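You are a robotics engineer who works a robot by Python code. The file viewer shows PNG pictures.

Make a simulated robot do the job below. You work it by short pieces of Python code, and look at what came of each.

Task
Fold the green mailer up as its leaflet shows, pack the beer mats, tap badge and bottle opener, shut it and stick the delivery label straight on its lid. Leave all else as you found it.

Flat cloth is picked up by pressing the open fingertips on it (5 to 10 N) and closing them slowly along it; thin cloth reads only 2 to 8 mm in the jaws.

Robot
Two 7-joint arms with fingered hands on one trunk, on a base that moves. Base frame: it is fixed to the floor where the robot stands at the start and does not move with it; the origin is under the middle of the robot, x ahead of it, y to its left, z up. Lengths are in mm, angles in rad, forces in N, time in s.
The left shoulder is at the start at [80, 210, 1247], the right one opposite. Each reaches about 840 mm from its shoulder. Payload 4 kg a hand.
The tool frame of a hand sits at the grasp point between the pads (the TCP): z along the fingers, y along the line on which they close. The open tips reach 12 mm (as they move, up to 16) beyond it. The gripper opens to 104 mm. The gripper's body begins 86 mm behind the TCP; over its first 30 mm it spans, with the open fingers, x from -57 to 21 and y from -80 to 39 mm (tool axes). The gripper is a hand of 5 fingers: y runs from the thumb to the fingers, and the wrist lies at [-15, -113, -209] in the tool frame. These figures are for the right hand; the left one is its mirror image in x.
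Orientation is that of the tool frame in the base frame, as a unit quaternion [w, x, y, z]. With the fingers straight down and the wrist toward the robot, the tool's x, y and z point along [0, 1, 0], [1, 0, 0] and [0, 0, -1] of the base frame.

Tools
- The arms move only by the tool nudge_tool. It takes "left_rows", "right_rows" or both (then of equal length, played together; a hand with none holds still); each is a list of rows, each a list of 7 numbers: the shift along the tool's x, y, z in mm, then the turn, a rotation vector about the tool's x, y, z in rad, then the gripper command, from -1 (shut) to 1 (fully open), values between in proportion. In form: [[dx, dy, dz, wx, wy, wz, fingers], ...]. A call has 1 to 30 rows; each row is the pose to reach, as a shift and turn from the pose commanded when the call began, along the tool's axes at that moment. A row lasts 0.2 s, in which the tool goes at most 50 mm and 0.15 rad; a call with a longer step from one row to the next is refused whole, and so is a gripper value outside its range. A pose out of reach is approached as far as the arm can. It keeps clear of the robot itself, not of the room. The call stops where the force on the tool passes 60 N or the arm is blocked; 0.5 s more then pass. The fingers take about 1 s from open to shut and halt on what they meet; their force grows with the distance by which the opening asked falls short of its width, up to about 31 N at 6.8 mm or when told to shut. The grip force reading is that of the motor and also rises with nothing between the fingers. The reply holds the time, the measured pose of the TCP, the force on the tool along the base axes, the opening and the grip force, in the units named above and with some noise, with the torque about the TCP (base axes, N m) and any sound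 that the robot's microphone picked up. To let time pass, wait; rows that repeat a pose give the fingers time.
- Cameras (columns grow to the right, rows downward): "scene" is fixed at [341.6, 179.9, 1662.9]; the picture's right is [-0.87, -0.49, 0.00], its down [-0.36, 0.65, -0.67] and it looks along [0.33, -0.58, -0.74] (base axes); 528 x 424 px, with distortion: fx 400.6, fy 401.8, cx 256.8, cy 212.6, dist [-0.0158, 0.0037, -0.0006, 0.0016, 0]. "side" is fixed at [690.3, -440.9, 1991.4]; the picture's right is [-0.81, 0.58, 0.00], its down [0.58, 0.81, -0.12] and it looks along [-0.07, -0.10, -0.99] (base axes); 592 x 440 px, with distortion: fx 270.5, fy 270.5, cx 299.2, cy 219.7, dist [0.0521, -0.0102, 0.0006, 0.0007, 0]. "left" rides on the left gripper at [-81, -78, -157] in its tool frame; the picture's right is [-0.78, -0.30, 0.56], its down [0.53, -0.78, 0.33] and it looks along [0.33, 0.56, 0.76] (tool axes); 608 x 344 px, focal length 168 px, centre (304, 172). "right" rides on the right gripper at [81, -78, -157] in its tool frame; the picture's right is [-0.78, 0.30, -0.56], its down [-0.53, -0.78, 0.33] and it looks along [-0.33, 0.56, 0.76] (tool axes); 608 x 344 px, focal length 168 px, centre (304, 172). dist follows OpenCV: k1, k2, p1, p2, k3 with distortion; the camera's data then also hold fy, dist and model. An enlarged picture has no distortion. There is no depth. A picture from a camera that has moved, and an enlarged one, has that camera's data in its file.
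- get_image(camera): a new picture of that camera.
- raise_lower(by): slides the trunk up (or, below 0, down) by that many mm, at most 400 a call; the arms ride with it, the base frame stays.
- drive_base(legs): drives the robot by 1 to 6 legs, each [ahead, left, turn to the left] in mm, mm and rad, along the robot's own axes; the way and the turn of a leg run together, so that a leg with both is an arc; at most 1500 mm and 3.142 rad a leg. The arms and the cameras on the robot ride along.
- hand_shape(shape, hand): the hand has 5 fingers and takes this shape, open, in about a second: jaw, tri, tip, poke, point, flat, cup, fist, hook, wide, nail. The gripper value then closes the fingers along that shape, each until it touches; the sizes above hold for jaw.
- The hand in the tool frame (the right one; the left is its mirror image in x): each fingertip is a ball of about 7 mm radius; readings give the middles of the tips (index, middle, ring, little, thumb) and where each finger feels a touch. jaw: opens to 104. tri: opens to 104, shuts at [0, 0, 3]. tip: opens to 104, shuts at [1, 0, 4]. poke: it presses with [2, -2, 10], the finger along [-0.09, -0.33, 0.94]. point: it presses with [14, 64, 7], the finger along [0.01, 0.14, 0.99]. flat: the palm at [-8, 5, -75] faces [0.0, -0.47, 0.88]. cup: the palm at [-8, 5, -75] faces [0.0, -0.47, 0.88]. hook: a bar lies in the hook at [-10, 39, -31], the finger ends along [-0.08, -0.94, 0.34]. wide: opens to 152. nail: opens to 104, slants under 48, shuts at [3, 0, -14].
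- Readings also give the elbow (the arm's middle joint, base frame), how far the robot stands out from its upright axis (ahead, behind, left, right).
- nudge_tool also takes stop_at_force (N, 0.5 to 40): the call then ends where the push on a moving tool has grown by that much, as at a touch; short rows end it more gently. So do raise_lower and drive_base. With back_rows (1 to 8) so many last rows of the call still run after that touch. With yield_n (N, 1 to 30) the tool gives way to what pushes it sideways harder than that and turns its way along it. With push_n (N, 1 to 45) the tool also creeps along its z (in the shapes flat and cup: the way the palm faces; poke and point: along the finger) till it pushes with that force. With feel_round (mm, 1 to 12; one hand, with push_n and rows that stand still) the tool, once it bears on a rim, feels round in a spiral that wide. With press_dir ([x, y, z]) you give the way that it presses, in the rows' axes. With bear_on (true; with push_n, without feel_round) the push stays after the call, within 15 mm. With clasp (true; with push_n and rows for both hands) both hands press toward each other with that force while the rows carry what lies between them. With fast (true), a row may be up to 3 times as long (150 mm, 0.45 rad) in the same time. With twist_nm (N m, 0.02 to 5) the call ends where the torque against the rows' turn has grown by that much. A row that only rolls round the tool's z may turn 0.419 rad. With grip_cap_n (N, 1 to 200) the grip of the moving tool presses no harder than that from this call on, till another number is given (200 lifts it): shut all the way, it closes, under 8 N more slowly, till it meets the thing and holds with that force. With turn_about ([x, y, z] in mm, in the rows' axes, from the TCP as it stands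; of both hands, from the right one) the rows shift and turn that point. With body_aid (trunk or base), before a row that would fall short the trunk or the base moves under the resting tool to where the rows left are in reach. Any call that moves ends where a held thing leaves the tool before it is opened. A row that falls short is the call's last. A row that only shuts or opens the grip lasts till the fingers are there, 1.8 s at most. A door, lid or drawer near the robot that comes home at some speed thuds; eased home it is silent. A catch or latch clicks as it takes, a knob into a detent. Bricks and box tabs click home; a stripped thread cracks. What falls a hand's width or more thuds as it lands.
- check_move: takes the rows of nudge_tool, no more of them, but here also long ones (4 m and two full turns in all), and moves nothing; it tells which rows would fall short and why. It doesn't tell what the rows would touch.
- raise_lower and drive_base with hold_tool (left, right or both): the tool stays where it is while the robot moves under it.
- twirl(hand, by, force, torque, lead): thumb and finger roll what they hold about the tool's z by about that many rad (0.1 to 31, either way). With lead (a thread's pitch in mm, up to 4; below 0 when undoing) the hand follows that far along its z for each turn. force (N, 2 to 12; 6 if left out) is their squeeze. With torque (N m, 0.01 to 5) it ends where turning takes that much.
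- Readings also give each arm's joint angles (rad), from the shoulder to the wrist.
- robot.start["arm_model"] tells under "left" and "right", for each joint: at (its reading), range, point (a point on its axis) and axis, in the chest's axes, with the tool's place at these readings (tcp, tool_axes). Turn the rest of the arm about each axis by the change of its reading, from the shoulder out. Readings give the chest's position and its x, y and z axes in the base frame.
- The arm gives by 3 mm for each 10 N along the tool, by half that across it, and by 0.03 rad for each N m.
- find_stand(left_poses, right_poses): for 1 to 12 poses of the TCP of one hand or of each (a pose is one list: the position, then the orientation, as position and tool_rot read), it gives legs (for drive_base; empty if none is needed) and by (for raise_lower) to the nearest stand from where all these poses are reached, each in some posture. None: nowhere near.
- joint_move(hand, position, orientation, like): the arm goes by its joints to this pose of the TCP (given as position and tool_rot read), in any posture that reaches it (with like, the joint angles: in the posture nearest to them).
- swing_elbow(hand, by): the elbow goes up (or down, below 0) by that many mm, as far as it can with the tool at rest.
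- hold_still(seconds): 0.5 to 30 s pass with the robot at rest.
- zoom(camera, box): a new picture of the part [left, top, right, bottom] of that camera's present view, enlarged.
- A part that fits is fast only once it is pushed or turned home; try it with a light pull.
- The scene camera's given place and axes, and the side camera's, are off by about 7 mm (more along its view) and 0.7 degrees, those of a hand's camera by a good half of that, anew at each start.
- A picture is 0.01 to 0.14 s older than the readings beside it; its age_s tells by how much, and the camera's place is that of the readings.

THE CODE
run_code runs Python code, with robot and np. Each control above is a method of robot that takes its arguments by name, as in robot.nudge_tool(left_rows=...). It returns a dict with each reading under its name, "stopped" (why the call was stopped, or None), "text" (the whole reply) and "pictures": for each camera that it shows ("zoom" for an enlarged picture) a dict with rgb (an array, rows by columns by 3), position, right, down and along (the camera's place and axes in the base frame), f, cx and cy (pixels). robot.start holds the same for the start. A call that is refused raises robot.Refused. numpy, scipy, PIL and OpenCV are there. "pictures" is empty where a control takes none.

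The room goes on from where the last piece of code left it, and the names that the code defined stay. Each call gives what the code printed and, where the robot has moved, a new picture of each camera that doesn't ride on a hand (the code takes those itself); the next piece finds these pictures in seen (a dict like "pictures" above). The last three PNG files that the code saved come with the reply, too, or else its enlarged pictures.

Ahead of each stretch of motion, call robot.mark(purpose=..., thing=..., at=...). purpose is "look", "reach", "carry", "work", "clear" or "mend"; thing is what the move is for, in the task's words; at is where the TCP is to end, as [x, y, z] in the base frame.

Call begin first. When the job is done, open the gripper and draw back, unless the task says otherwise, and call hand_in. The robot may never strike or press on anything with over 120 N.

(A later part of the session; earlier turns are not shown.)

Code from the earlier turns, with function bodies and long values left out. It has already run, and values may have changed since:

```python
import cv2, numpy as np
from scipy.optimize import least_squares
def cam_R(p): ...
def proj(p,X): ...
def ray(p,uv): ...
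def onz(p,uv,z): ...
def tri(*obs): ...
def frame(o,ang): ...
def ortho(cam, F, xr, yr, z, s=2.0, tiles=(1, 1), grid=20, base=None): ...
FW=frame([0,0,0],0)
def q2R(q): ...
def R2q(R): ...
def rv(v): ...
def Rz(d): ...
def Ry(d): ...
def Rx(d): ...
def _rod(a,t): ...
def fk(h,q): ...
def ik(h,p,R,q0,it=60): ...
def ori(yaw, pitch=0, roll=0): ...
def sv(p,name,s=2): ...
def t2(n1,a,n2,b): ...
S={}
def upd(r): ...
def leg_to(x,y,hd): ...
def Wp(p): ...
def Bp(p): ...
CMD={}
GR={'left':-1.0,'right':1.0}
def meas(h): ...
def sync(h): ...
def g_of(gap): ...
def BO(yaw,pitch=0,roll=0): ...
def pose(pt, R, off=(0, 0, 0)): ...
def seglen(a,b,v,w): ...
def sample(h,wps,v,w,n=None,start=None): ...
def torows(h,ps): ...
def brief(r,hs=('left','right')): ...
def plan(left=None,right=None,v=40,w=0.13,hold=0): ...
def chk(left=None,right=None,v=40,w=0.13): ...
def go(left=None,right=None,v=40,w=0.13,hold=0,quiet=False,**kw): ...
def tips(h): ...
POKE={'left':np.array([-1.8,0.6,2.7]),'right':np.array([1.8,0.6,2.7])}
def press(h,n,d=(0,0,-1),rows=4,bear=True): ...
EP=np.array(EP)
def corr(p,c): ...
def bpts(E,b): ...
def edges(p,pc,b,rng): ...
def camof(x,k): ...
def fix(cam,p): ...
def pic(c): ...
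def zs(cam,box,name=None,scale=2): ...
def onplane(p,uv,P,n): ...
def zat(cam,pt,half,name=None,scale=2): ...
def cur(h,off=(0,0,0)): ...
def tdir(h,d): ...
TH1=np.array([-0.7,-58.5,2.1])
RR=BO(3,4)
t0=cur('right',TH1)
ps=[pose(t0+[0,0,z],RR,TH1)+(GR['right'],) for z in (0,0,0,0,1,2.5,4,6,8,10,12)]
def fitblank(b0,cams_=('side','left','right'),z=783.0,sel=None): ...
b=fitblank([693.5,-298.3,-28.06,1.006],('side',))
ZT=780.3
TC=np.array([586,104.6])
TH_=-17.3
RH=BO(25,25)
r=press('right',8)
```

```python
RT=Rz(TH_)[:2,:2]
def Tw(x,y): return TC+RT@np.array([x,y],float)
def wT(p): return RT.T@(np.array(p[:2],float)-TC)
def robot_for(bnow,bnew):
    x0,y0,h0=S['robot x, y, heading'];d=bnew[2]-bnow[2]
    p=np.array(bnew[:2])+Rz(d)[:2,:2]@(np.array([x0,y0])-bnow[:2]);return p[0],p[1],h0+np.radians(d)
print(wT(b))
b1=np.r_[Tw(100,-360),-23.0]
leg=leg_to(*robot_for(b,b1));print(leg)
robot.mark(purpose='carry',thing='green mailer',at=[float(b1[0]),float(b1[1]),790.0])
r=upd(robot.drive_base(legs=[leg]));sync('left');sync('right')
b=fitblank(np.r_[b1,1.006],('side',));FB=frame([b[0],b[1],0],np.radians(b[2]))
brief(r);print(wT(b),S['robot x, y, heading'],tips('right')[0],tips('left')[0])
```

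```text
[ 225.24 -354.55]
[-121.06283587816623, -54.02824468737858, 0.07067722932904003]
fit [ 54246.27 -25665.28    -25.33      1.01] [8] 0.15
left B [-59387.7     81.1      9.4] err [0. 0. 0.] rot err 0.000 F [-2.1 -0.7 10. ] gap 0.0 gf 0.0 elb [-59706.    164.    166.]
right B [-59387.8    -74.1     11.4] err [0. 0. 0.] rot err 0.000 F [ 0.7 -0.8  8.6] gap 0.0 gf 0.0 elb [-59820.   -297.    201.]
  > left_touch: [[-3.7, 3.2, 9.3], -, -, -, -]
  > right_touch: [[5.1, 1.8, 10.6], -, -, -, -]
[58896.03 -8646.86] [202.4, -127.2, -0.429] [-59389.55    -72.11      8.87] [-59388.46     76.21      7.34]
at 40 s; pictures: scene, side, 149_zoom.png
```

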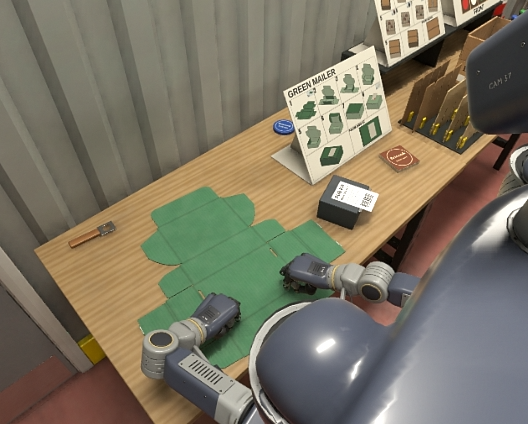

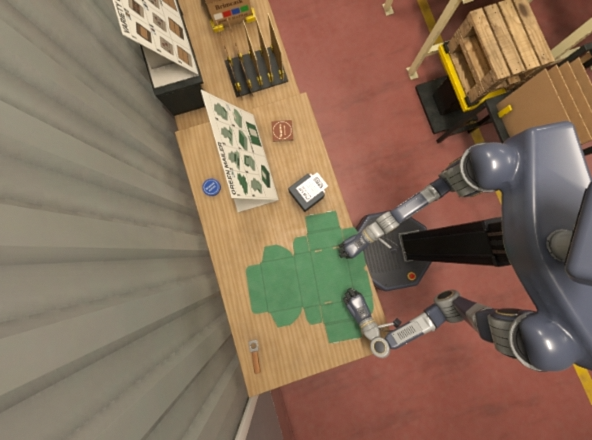

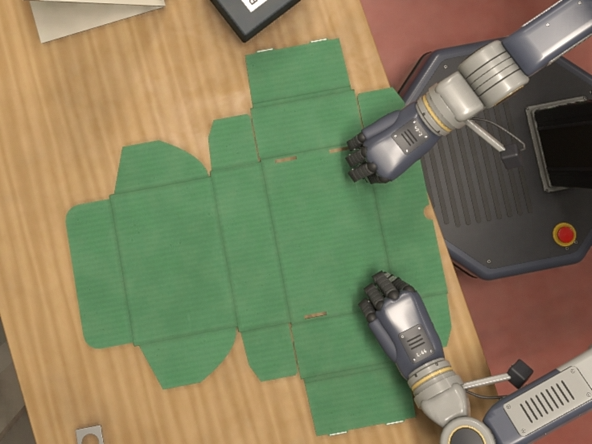

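```python
def fitblank(b0,cams_=('side',),sel=None,rngs=(40,20,8,3)):
    ps=[]
    for c in cams_:
        if c in('side','scene'):
            p0=pic(c);u=proj(p0,bpts(EP,b0));H,Wd=p0['rgb'].shape[:2]
            ps.append(zs(c,[max(0,u[:,0].min()-20),max(0,u[:,1].min()-20),min(Wd,u[:,0].max()+20),min(H,u[:,1].max()+20)]))
        else: ps.append(pic(c))
    b=np.array(b0,float)
    for rng in rngs:
        OB=[[o for o in edges(p,p,b,rng) if sel is None or sel(EP[o[0]])] for p in ps]
        def res(y):
            bb=np.r_[y,b[3]]
            return np.concatenate([((proj(p,bpts(EP[[a[0] for a in ob]],bb))-np.array([a[1] for a in ob]))*np.array([a[2] for a in ob])).sum(1) for p,ob in zip(ps,OB) if ob]+[(y-b0[:3])/[100,100,20]])
        s=least_squares(res,b[:3],loss='soft_l1');b[:3]=s.x
    print('fit',b.round(2),[len(o) for o in OB],np.sqrt(np.mean(s.fun**2)).round(2));return b
b=fitblank(np.r_[b1+[20,-8,0],1.006]);FB=frame([b[0],b[1],0],np.radians(b[2]))
print(wT(b),S['robot x, y, heading'],tips('right')[0],tips('left')[0])
p=zat('left',(-20,0,10),150,'a.png'); p=zat('right',(-20,0,5),150,'b.png')
```

```text
fit [ 630.22 -283.7   -24.95    1.01] [141] 0.17
[ 157.69 -357.59] [202.4, -127.2, -0.429] [-69.67 -71.13   8.87] [-67.58  77.18   7.34]
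at 40 s; pictures: a.png, b.png
```

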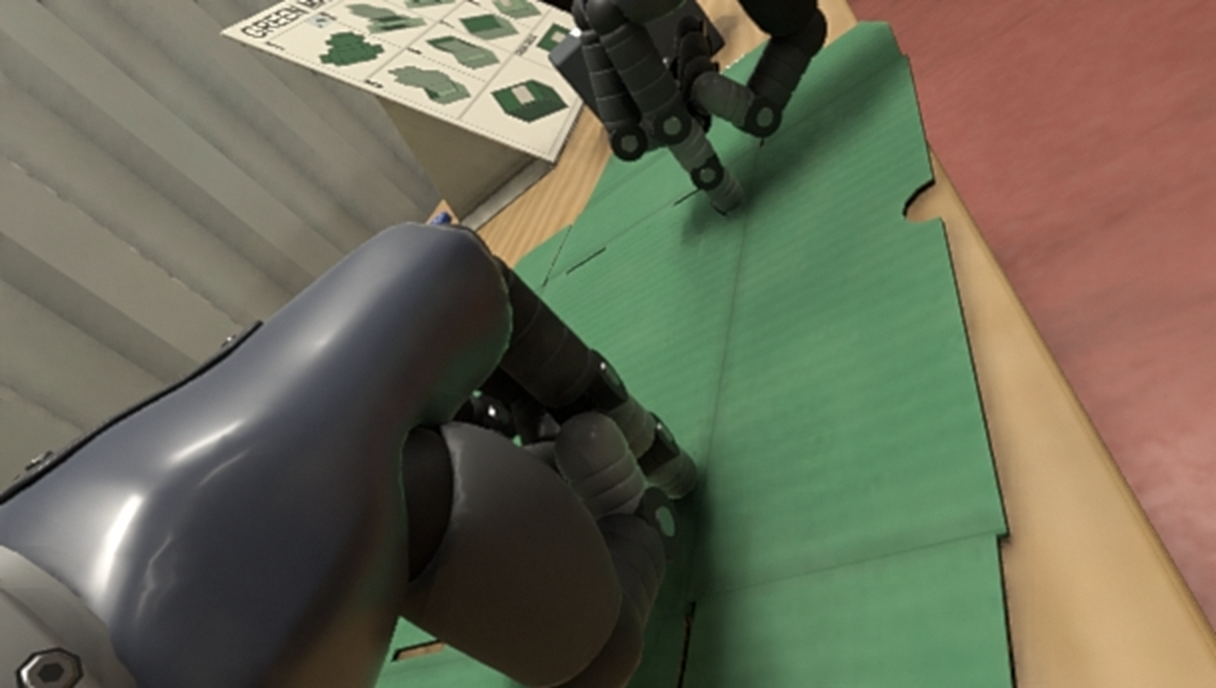

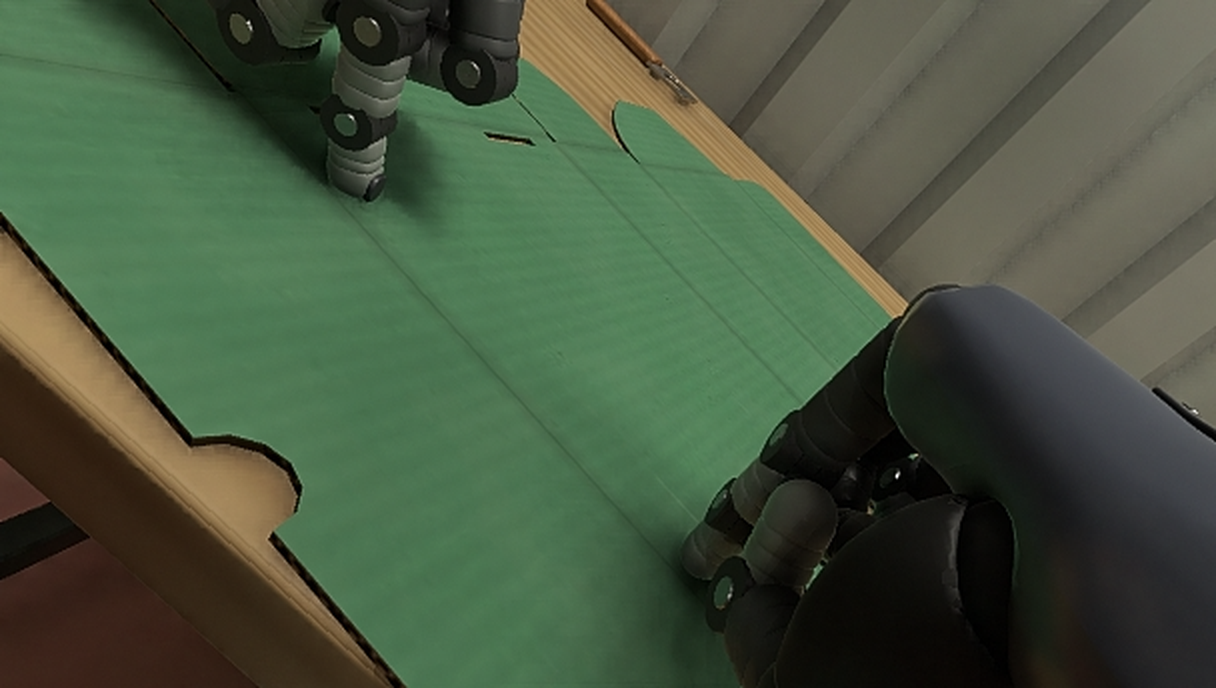

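```python
for h in('left','right'):
    t=np.array(S[h+'_fingertips'][0]);print(h,t,S[h+'_touch'],meas(h)[1].T@[0,0,-1])
p=zat('left',tips('right')[0],28,'a.png'); p=zat('right',tips('left')[0],28,'b.png')
```

```text
left [-2.1  3.2  3.8] [[-3.7, 3.2, 9.3], None, None, None, None] [ 0.   -0.43  0.9 ]
right [ 2.6 -1.7  2. ] [[5.1, 1.8, 10.6], None, None, None, None] [-0.   -0.43  0.9 ]
at 40 s; pictures: a.png, b.png
```

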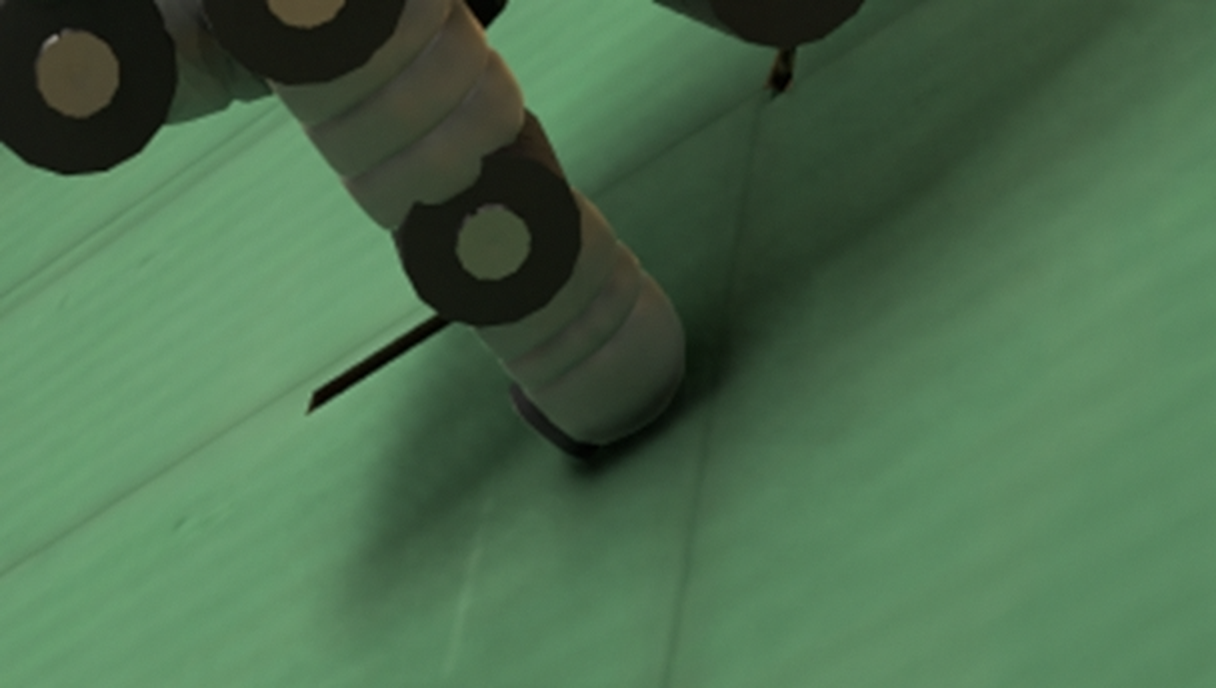

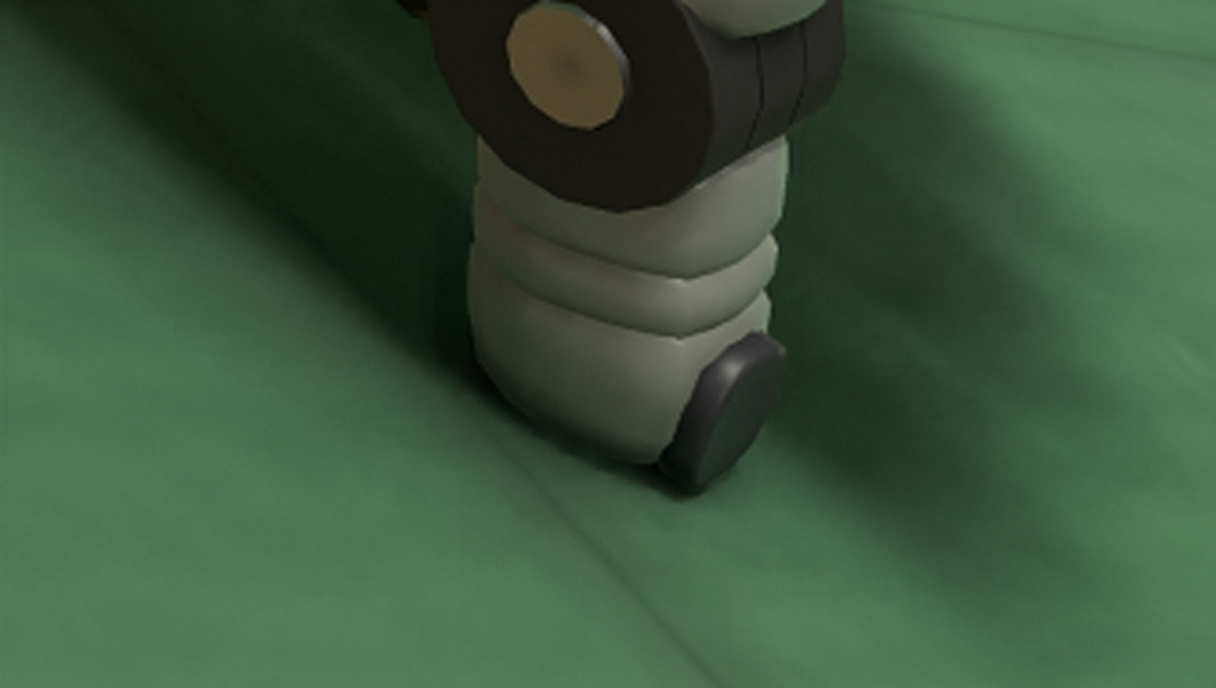

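```python
RH=BO(25,40); RLf=BO(-75,5)
robot.mark(purpose='mend',thing='green mailer',at=pose((-15,-60,10),RH,POKE['right'])[0].tolist())
Lw=[(CMD['left'][0]+[0,0,15],CMD['left'][1]),pose((-20,160,32),RLf)]
Rw=[(CMD['right'][0]+[0,0,12],CMD['right'][1]),pose((-15,-60,22),RH,POKE['right'])]
chk(Lw,Rw)
r=go(Lw,Rw,v=30)
r=upd(robot.hand_shape(shape='flat',hand='left')); print(S['left_fingertips'],S['left_finger_gap']);GR['left']=1.0
print(tips('left'))
p=zat('right',(-20,130,60),110,'a.png'); sv(pic('left'),'b.png'); p=zat('side',(-20,200,60),50,'c.png')
```

```text
4 rows: every row is in reach
left fingertips at the last pose, as now bent (base frame): [[678.0, -134.0, 808.0], [691.0, -125.0, 858.0], [707.0, -124.0, 866.0], [720.0, -124.0, 872.0], [676.0, -123.0, 852.0]]
right fingertips at the last pose, as now bent (base frame): [[591.0, -331.0, 801.0], [558.0, -343.0, 837.0], [550.0, -359.0, 842.0], [544.0, -372.0, 846.0], [562.0, -328.0, 833.0]]
left B [-17.9 160.4  28.1] err [ 2.1  0.4 -3.9] rot err 0.005 F [ 0.2  0.4 -0.2] gap 0.0 gf 0.1 elb [-308.  168.  177.]
right B [-16.  -63.3  23.4] err [ 0.2 -0.7 -0.3] rot err 0.005 F [ 0.2 -0.  -0.3] gap 0.0 gf 0.0 elb [-471. -297.  189.]
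  > left joints allow a turn about the tool's z of: [2.269, -4.887]
  > right joints allow a turn about the tool's z of: [0.0, 0.0]
[[-11.0, 94.0, -21.8], [10.9, 99.4, -13.3], [31.5, 94.5, -20.4], [55.1, 66.4, -26.6], [-43.8, 55.1, -45.8]] 96.2
[[ -5.49  68.8   58.65]
 [ 17.23  68.43  50.62]
 [ 35.77  78.99  57.21]
 [ 51.35 112.59  60.85]
 [-47.56 100.01  79.19]]
at 43 s; pictures: scene, side, a.png, b.png, c.png
```

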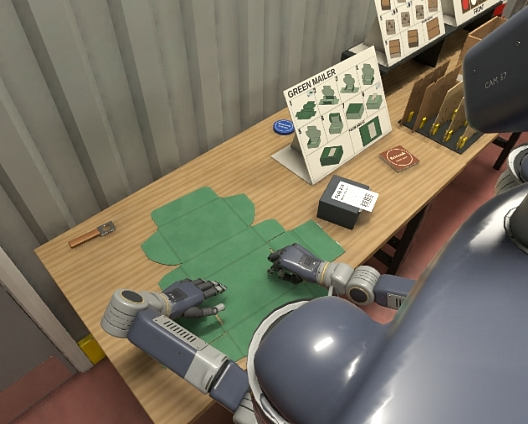

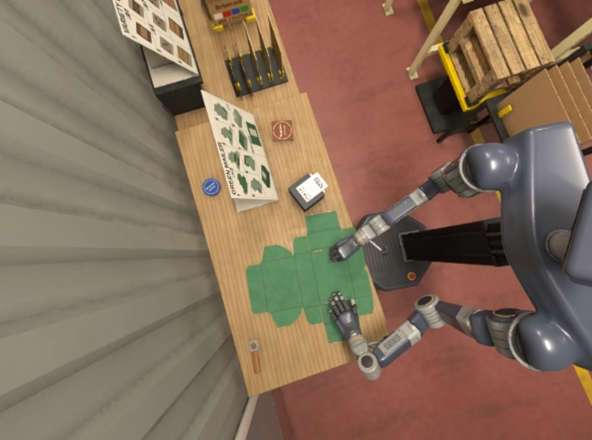

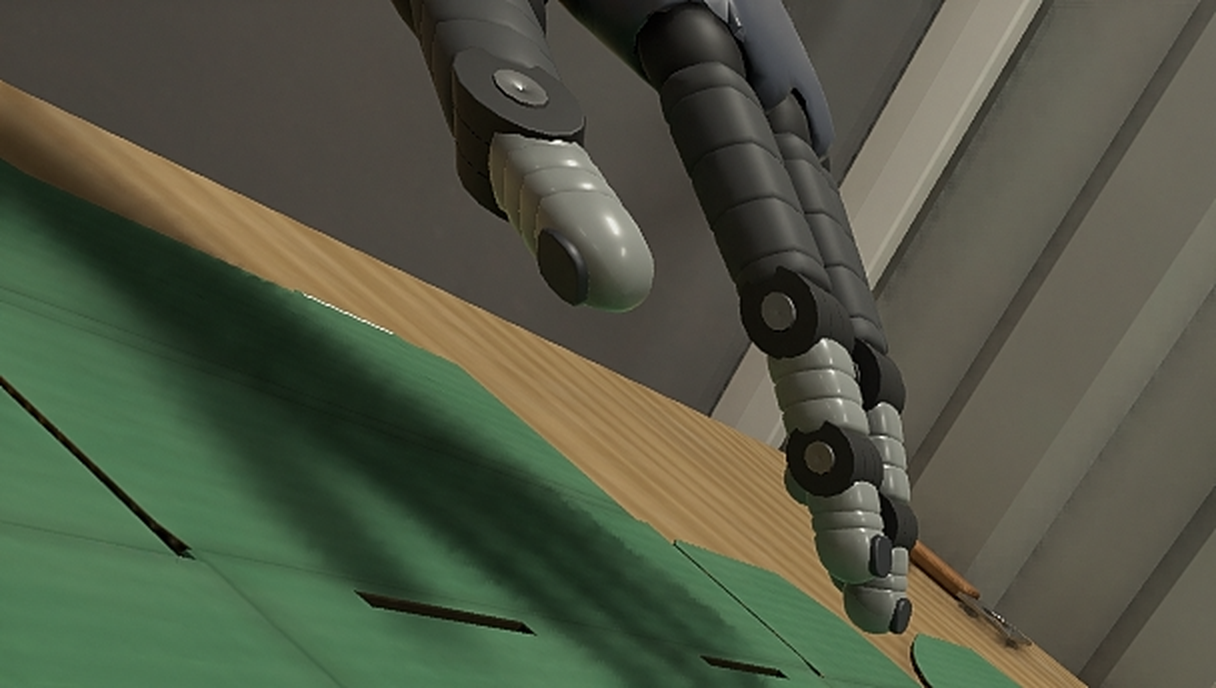

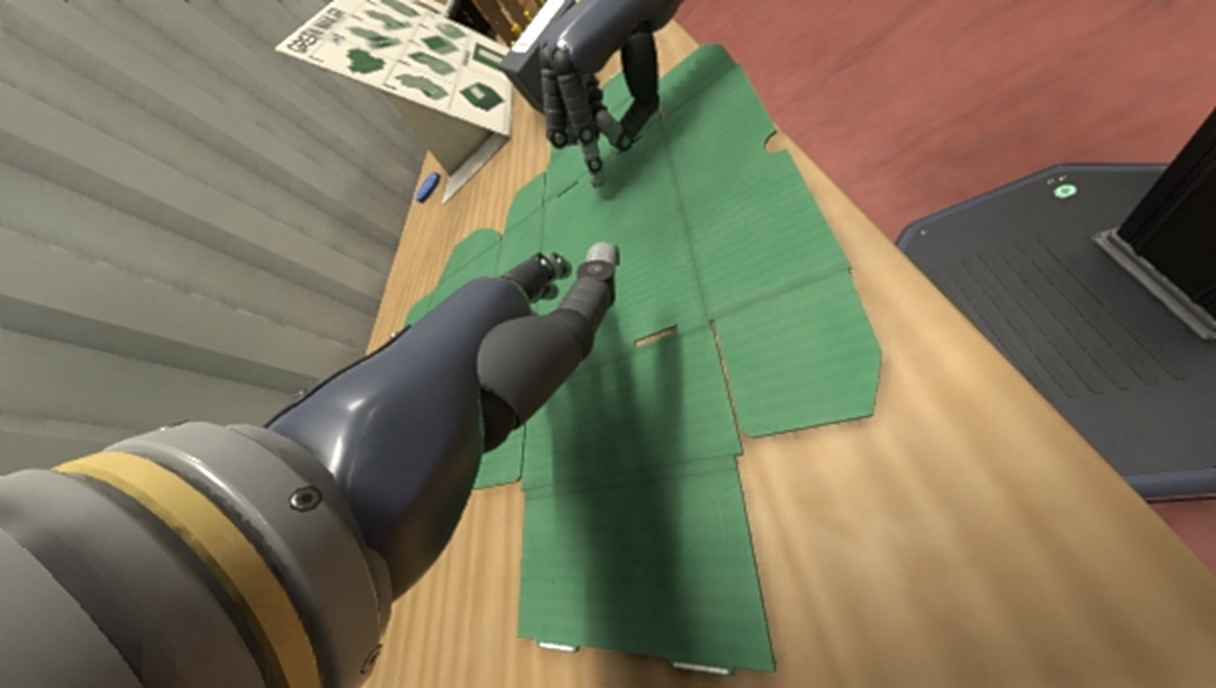

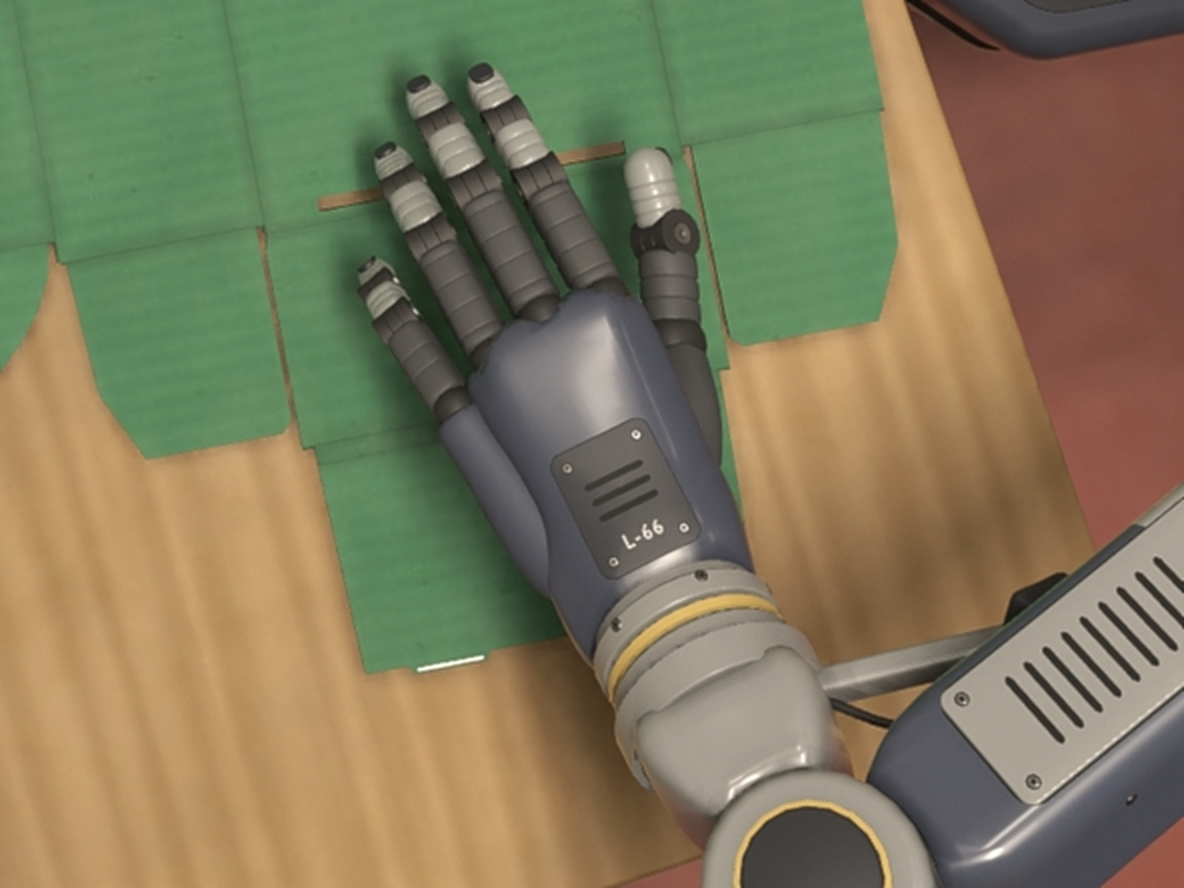

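```python
FL={'left':np.array(S['left_fingertips'])}
FL['right']=FL['left']*[-1,1,1]
def tp(pt,R,off): return np.array(pt,float)-R@np.array(off),R
tests=[('left',)+tp((140,122,-10),ori(-90,28),FL['left'][0]),('left',)+tp((140,122,-10),ori(-80,25),FL['left'][0]),('left',)+tp((55,122,58),ori(-85,28),FL['left'][0]),
('left',)+tp((-135,60,-10),ori(-50,28),FL['left'][2]),('left',)+tp((-50,60,55),ori(-50,28),FL['left'][2]),('left',)+tp((-30,90,45),ori(-80,28),FL['left'][1]),('left',)+tp((0,200,-10),ori(-60,28),FL['left'][1]),
('right',)+tp((-15,-60,10),ori(25,40),POKE['right']),('right',)+tp((-15,-60,10),ori(80,10),POKE['right']),('right',)+tp((95,-165,45),ori(80,28),FL['right'][0]),('right',)+tp((-65,-175,-10),ori(30,28),FL['right'][1])]
for D,oy in ((340,0),(380,0),(380,50),(420,50)):
  for Z in (1170,1110,1050):
    s=''
    for h,p,R in tests:
        q,e,mg,pts=ik(h,np.array([p[0]+D,p[1]-oy,p[2]+ZT-Z]),R,S[h+'_joint angles'])
        s+=f' {e:3.0f}/{mg:.2f}/{pts[3][2]+Z-ZT:3.0f}'
    print(D,oy,Z,s)
print(S['chest position'])
```

```text
340 0 1170    0/0.31/150   0/0.39/118   0/0.23/106   0/0.16/241   0/0.25/218   0/0.52/138   0/0.44/120   0/0.38/189 108/0.00/281   0/0.00/188   0/0.01/281
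340 0 1110    0/0.32/ 93   0/0.37/ 62   0/0.31/ 67   0/0.06/207   0/0.19/173   0/0.49/ 87   0/0.49/ 81   0/0.32/142   0/0.10/ 62   0/0.05/140   0/0.02/218
340 0 1050    0/0.35/ 50   0/0.39/ 18   0/0.39/ 38   4/0.00/165   0/0.08/118  66/0.00/-31  56/0.00/-30   0/0.18/ 87  34/0.00/ 64   0/0.07/ 95   0/0.20/109
380 0 1170   28/0.00/213   0/0.42/139   0/0.32/122   0/0.24/222   0/0.38/187   0/0.05/ 90   0/0.11/ 89   0/0.51/161   5/0.00/140  68/0.00/204   0/0.08/264
380 0 1110    0/0.29/115   0/0.39/ 79   0/0.37/ 81   0/0.14/188   0/0.31/134  16/0.00/ 29   0/0.02/ 29   0/0.42/107  43/0.00/ 98  44/0.00/159  10/0.00/225
380 0 1050    0/0.31/ 64   0/0.40/ 33   0/0.41/ 49   0/0.06/149   0/0.12/ 70  17/0.00/-30  19/0.00/-31   0/0.23/ 42  72/0.00/ 96  33/0.00/116   0/0.15/124
380 50 1170    0/0.24/174   0/0.48/127   0/0.32/106   0/0.17/240   0/0.36/194   0/0.31/ 95   0/0.47/103   0/0.41/182   0/0.14/136  75/0.00/218   0/0.16/240
380 50 1110    0/0.36/ 99   0/0.44/ 67   0/0.35/ 58   0/0.04/215   0/0.29/143   0/0.17/ 32   0/0.51/ 54   0/0.36/132   0/0.04/105  46/0.00/173   0/0.28/148
380 50 1050    0/0.37/ 49   0/0.44/ 17   0/0.43/ 24  38/0.00/165   0/0.09/ 79   0/0.02/-31   0/0.34/-15   0/0.22/ 68  20/0.00/ 86  30/0.00/128   0/0.36/ 69
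420 50 1170  148/0.00/253   0/0.43/157   0/0.39/121   0/0.29/210   0/0.51/160   0/0.23/ 89   0/0.33/ 90   0/0.52/160  29/0.00/161 140/0.00/229   0/0.17/237
420 50 1110    0/0.20/145   0/0.46/ 89   0/0.41/ 74   0/0.19/175   0/0.35/101   0/0.15/ 29   0/0.24/ 30   0/0.48/103  45/0.00/134 110/0.00/187   0/0.20/168
420 50 1050    0/0.33/ 74   0/0.44/ 36   0/0.45/ 38   0/0.10/138   0/0.16/ 30   0/0.12/-30   0/0.14/-31   0/0.29/ 30  61/0.00/116  91/0.00/146   0/0.37/ 67
[203.8, -125.3, 1247.1]
at 43 s; pictures: none, as the robot has not moved
```

```python
RLf=BO(-75,8)
robot.mark(purpose='reach',thing='green mailer',at=pose((10,55,10),RLf,FL['left'][1])[0].tolist())
r=go([pose((10,55,18),RLf,FL['left'][1])],[pose((-15,-60,17),RH,POKE['right'])],v=25,quiet=True)
print(S['left_fingertips'],S['right_fingertips'])
r=upd(robot.nudge_tool(left_rows=[[0,0,0,0,0,0,1]]*7,push_n=7,press_dir=tdir('left',(0,0,-1))));brief(r,('left',))
r=upd(robot.nudge_tool(right_rows=[[0,0,0,0,0,0,-1]]*7,push_n=7,press_dir=tdir('right',(0,0,-1))));brief(r,('right',))
print(tips('left'),tips('right'))
p=zat('left',tips('right')[0],40,'a.png'); p=zat('right',tips('left')[1],50,'b.png')
```

```text
[[-11.6, 95.9, -25.0], [10.9, 105.9, -20.4], [33.1, 96.7, -24.6], [55.4, 75.4, -36.1], [-40.9, 56.9, -47.1]] [[1.6, 0.3, 2.9], [-8.8, -3.5, -47.1], [-25.2, -6.6, -55.1], [-38.0, -8.5, -62.0], [6.2, -2.8, -40.8]]
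left B [-25.  146.9 -29.2] err [  0.5   1.4 -20.2] rot err 0.009 F [-0.6  0.1  3.1] gap 96.2 gf 0.0 elb [-323.  169.  170.]
  > left_mean force: [0.22, 0.06, 0.67]
  > left_touch: [-, [11.4, 107.1, -15.7], -, -, -]
  > right_mean force: [-0.06, -0.03, 0.25]
  > left joints allow a turn about the tool's z of: [1.745, -4.538]
right B [-14.5 -62.2   9.1] err [ 1.7  0.3 -9.6] rot err 0.004 F [-0.8  0.1  7.9] gap 0.0 gf 0.1 elb [-465. -296.  188.]
  > left_mean force: [-0.07, -0.41, 3.06]
  > left_touch: [-, [11.1, 106.2, -14.9], -, -, -]
  > right_mean force: [-1.21, 0.05, 3.86]
  > right_touch: [[2.4, -1.7, 7.1], -, -, -, -]
  > right joints allow a turn about the tool's z of: [0.0, 0.0]
[[-11.78  53.64  12.26]
 [ 12.23  49.35   9.14]
 [ 31.65  64.26  12.13]
 [ 47.35  91.99  20.38]
 [-50.87  86.61  28.16]] [[ -13.38  -59.93    6.87]
 [ -40.8   -84.16   42.81]
 [ -40.72 -102.21   46.92]
 [ -40.67 -116.3    50.97]
 [ -42.96  -68.62   38.45]]
at 48 s; pictures: scene, side, a.png, b.png
```

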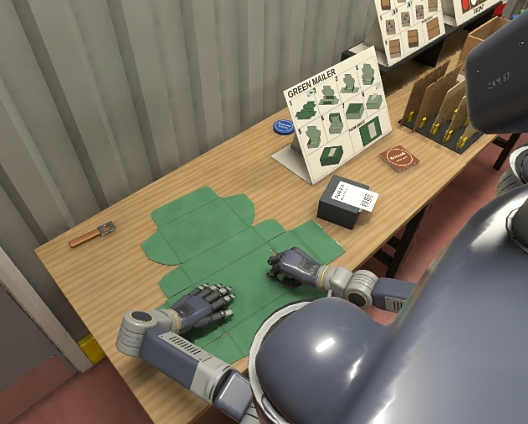

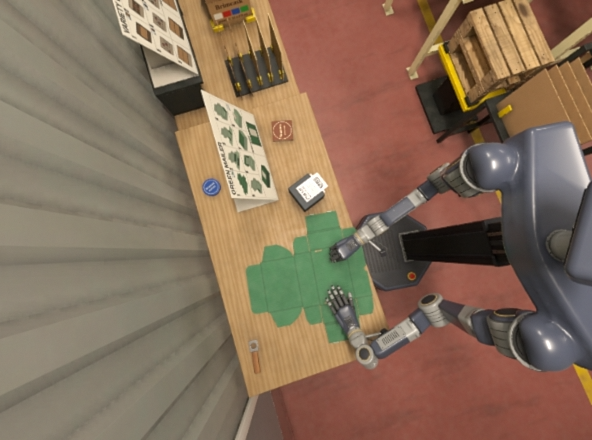

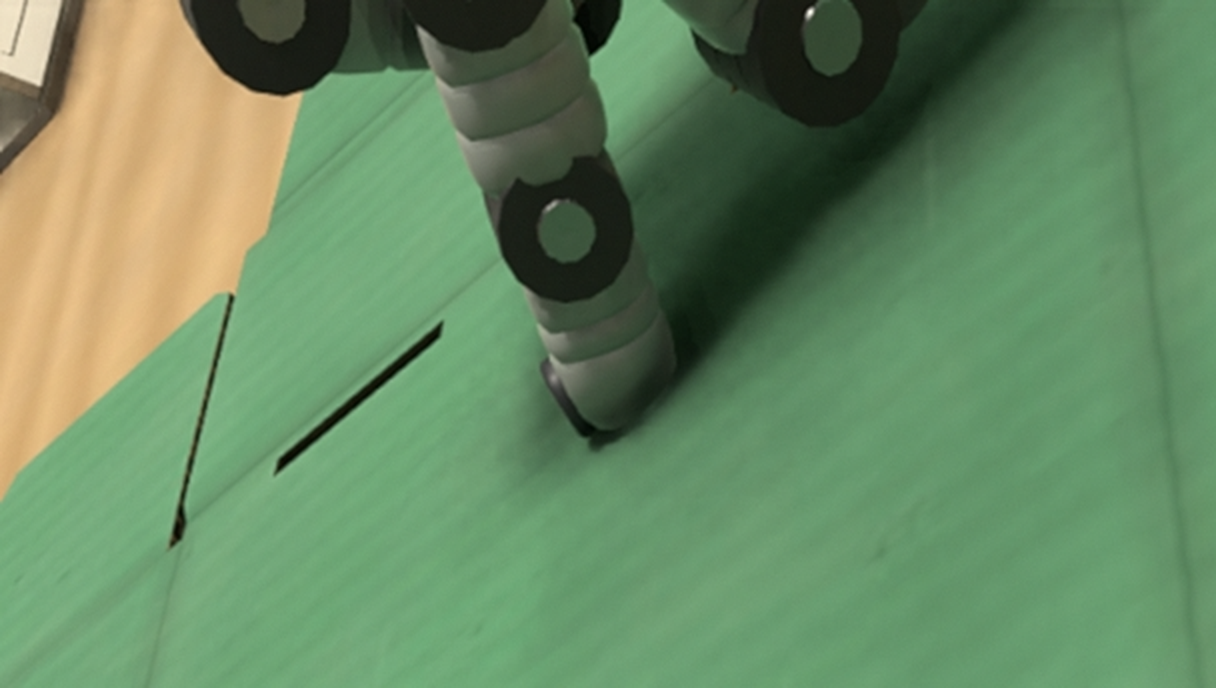

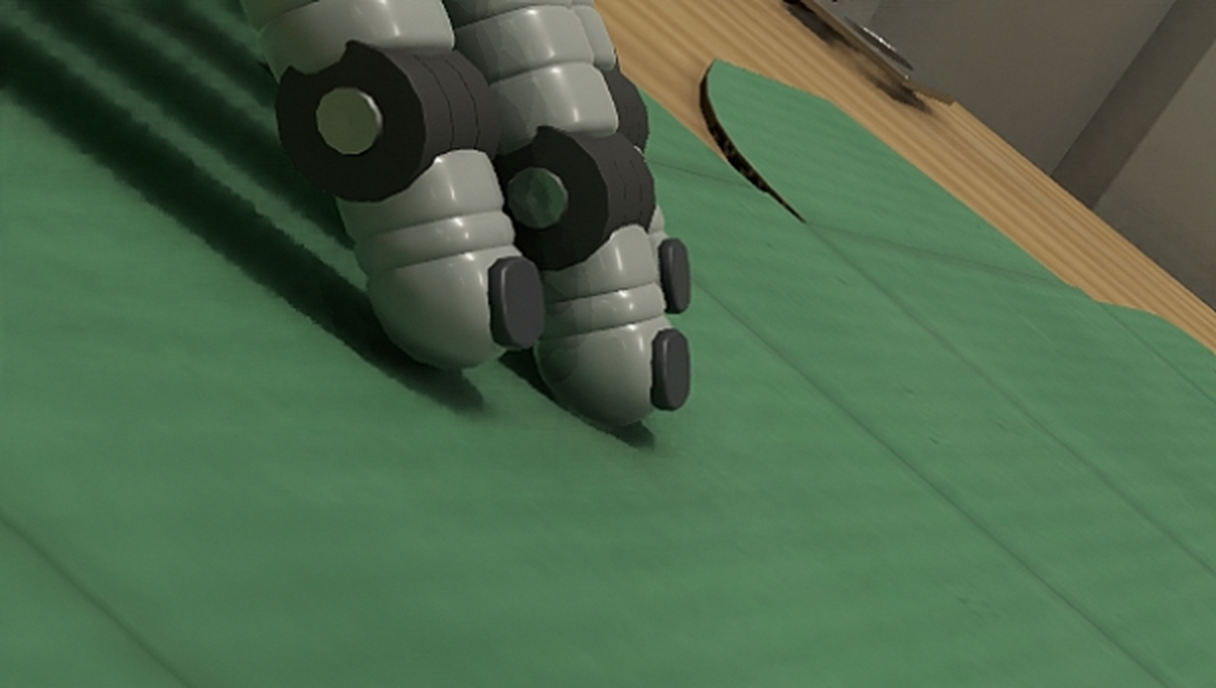

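```python
FL['left']=np.array([[-11.6,95.9,-25.0],[10.9,105.9,-20.4],[33.1,96.7,-24.6],[55.4,75.4,-36.1],[-40.9,56.9,-47.1]]);FL['right']=FL['left']*[-1,1,1]
POKE={'left':np.array([-1.7,0.4,2.8]),'right':np.array([1.7,0.4,2.8])}
CMD['left']=(meas('left')[0],RLf);CMD['right']=(meas('right')[0],RH)
def rel(h,d,R=None): return (CMD[h][0]+FB[1]@np.array(d,float),CMD[h][1] if R is None else R)
robot.mark(purpose='carry',thing='green mailer',at=rel('right',(-85,-15,0))[0].tolist())
r=go([rel('left',(-3,0,-2)),rel('left',(-85,-15,-2))],[rel('right',(-3,0,0)),rel('right',(-85,-15,0))],v=12)
bg=np.r_[Wp((-85,-15,0))[:2],b[2],1.006]
b=fitblank(bg);FB=frame([b[0],b[1],0],np.radians(b[2]))
print(bg,wT(b),tips('right')[0],tips('left')[1])
```

```text
left B [-106.9  129.5  -29.9] err [ 1.8 -0.2 -1.1] rot err 0.022 F [2.7 0.1 6. ] gap 96.2 gf 0.1 elb [-413.  167.  168.]
right B [-96.1 -77.   10. ] err [3.4 0.2 0.9] rot err 0.007 F [2.6 0.9 6.8] gap 0.0 gf 0.0 elb [-535. -316.  221.]
  > left_touch: [-, [10.1, 104.5, -14.1], -, -, -]
  > right_touch: [[2.4, -2.4, 6.0], -, -, -, -]
  > left joints allow a turn about the tool's z of: [3.491, -1.571]
  > right joints allow a turn about the tool's z of: [0.698, -1.047]
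fit [ 600.77 -275.13  -24.21    1.01] [128] 0.32
[ 546.82 -261.45  -24.95    1.01] [ 127.02 -358.16] [-65.51 -69.24   7.78] [-39.69  39.87   7.05]
at 50 s; pictures: scene, side, 180_zoom.png
```

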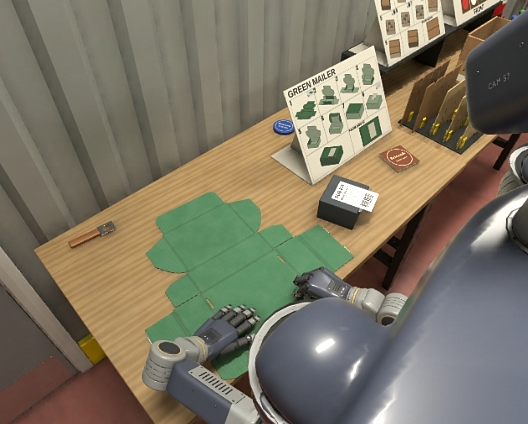

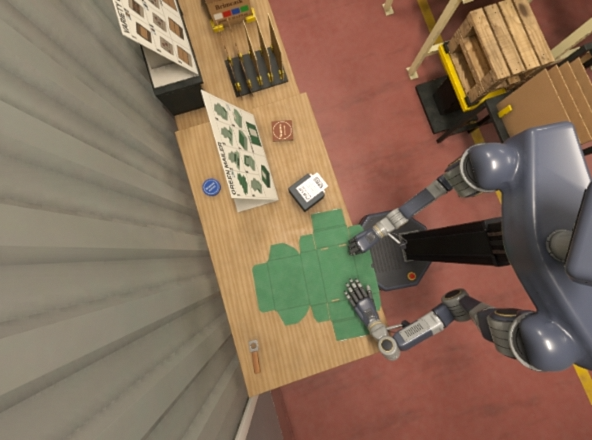

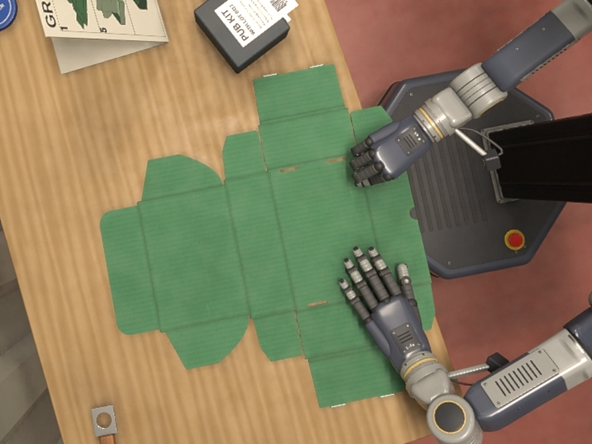

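```python
RLp=BO(-40,-8); RRp=BO(25,22)
robot.mark(purpose='mend',thing='green mailer',at=pose((88,-197,7),RRp,POKE['right'])[0].tolist())
Lw=[rel('left',(5,0,16)),pose((88,197,20),RLp,FL['left'][1])]
Rw=[rel('right',(5,0,16)),pose((88,-197,20),RRp,POKE['right'])]
chk(Lw,Rw)
r=go(Lw,Rw,v=35,hold=1)
print(tips('left'),tips('right')[0])
p=zat('left',(88,197,5),60,'a.png'); p=zat('right',(88,-197,5),60,'b.png')
```

```text
6 rows: every row is in reach
left fingertips at the last pose, as now bent (base frame): [[737.0, -132.0, 803.0], [761.0, -130.0, 796.0], [777.0, -113.0, 802.0], [789.0, -86.0, 816.0], [695.0, -112.0, 830.0]]
right fingertips at the last pose, as now bent (base frame): [[600.0, -490.0, 796.0], [577.0, -502.0, 841.0], [572.0, -518.0, 847.0], [567.0, -531.0, 853.0], [580.0, -487.0, 836.0]]
left B [ -4.6 258.4  11.2] err [-3.1  0.5 -3.3] rot err 0.005 F [-0.2 -0.8 -1.2] gap 96.2 gf 0.0 elb [-319.  175.  166.]
right B [  87.1 -199.6   19.4] err [-0.4 -0.5 -3. ] rot err 0.004 F [ 0.7 -0.8 -0.2] gap 0.0 gf 0.1 elb [-332. -430.  236.]
  > left joints allow a turn about the tool's z of: [1.047, -4.189]
  > right joints allow a turn about the tool's z of: [4.363, -0.175]
[[ 63.56 186.44  22.77]
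 [ 84.38 196.78  15.34]
 [ 92.75 220.3   22.13]
 [ 92.07 249.95  36.39]
 [ 17.52 186.78  50.13]] [  87.96 -197.54   17.07]
at 53 s; pictures: scene, side, a.png, b.png
```

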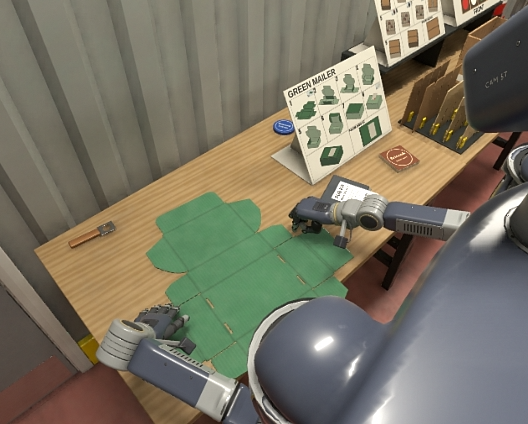

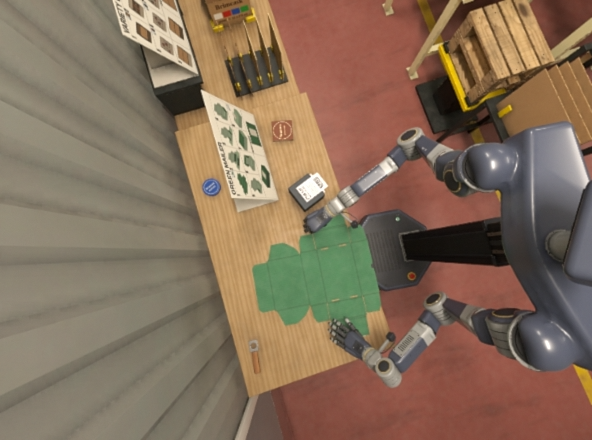

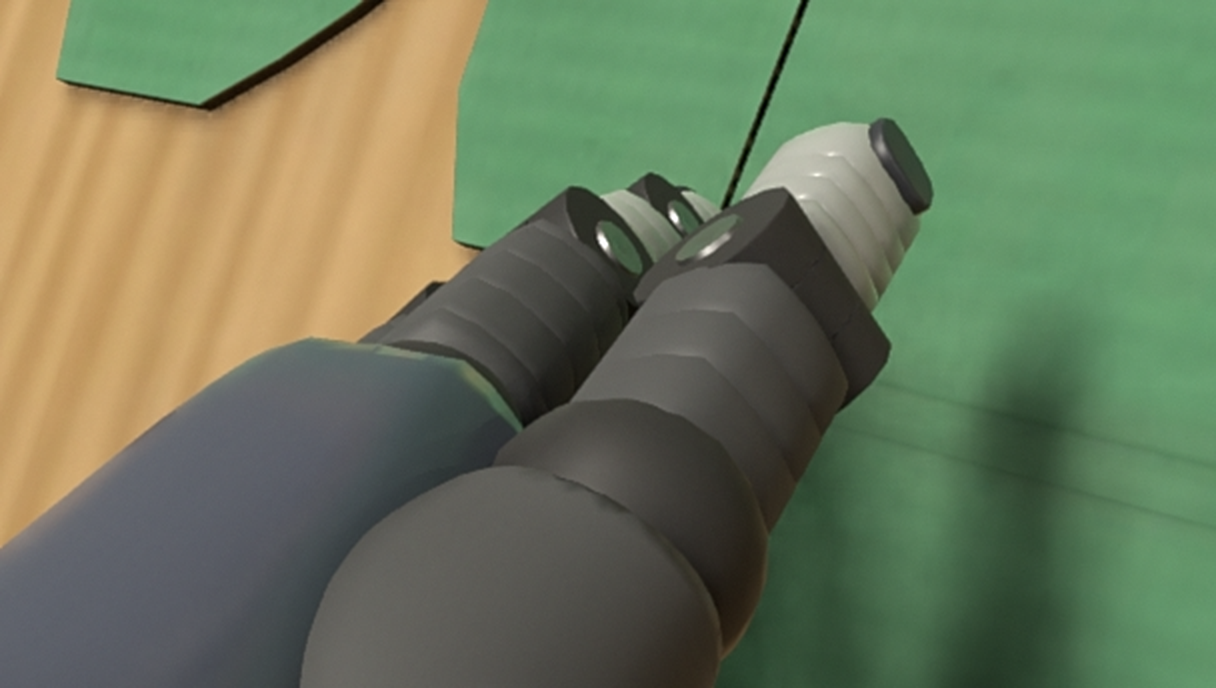

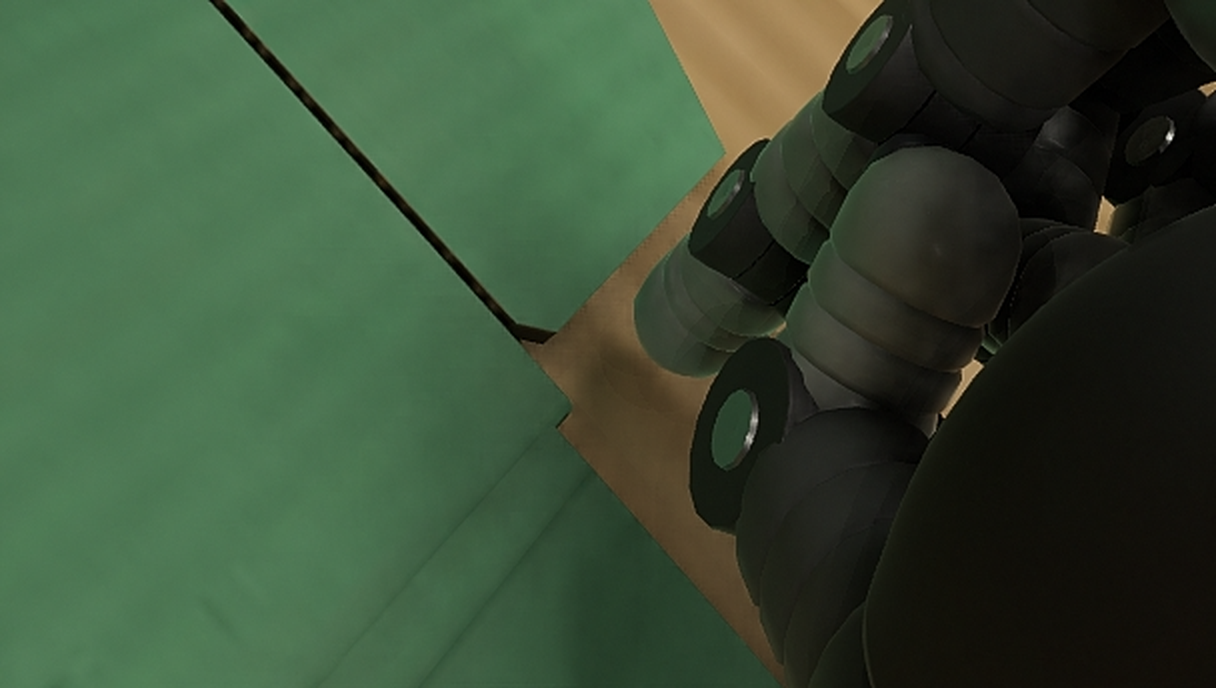

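```python
def trim(h,k=0.7):
    p,R=meas(h)
    if np.linalg.norm(S[h+'_force'])<1.8: CMD[h]=(CMD[h][0]+k*(p-CMD[h][0]),CMD[h][1])
trim('left',1);trim('right',1)
robot.mark(purpose='reach',thing='green mailer',at=pose((88,-197,7),RRp,POKE['right'])[0].tolist())
r=go([pose((88,198,11),RLp,FL['left'][1])],[pose((88,-197,11),RRp,POKE['right'])],v=10,quiet=True)
r=go(left=[pose((88,198,2),RLp,FL['left'][1])],v=2.5,stop_at_force=1.5)
r=go(right=[pose((88,-197,2),RRp,POKE['right'])],v=2.5,stop_at_force=1.5)
print(tips('left'),tips('right')[0])
p=zat('side',(88,197,5),25,'a.png'); p=zat('right',(88,-197,5),60,'b.png')
```

```text
left B [  1.  259.9   0.2] err [2.5 1.  3.7] rot err 0.006 F [0.6 0.1 1.2] gap 96.2 gf 0.0 elb [-314.  176.  172.]
  > left_touch: [-, [11.0, 106.6, -13.6], -, -, -]
  > left joints allow a turn about the tool's z of: [2.618, -4.014]
  > stopped in row 4 (left hand): the force on the tool changed by as much as was asked; the commanded pose now lies on the row's line, as far along as the tool got
STOPPED stopped in row 4 (left hand): the force on the tool changed by as much as was asked; the commanded pose now lies on the row's line, as far along as the tool got
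right B [  87.2 -198.9    9.4] err [-0.2  0.2  5. ] rot err 0.004 F [ 0.5 -0.9  0.7] gap 0.0 gf 0.1 elb [-334. -422.  235.]
  > left_touch: [-, [10.4, 107.2, -13.5], -, -, -]
  > right_touch: [[1.6, -2.3, 8.7], -, -, -, -]
  > right joints allow a turn about the tool's z of: [4.363, 0.0]
  > stopped in row 4 (right hand): the force on the tool changed by as much as was asked; the commanded pose now lies on the row's line, as far along as the tool got
STOPPED stopped in row 4 (right hand): the force on the tool changed by as much as was asked; the commanded pose now lies on the row's line, as far along as the tool got
[[ 68.94 187.77  12.5 ]
 [ 90.86 199.1    4.91]
 [ 98.28 221.49  11.89]
 [ 97.68 251.18  26.08]
 [ 22.8  188.37  39.67]] [  88.08 -196.83    7.07]
at 56 s; pictures: scene, side, a.png, b.png
```

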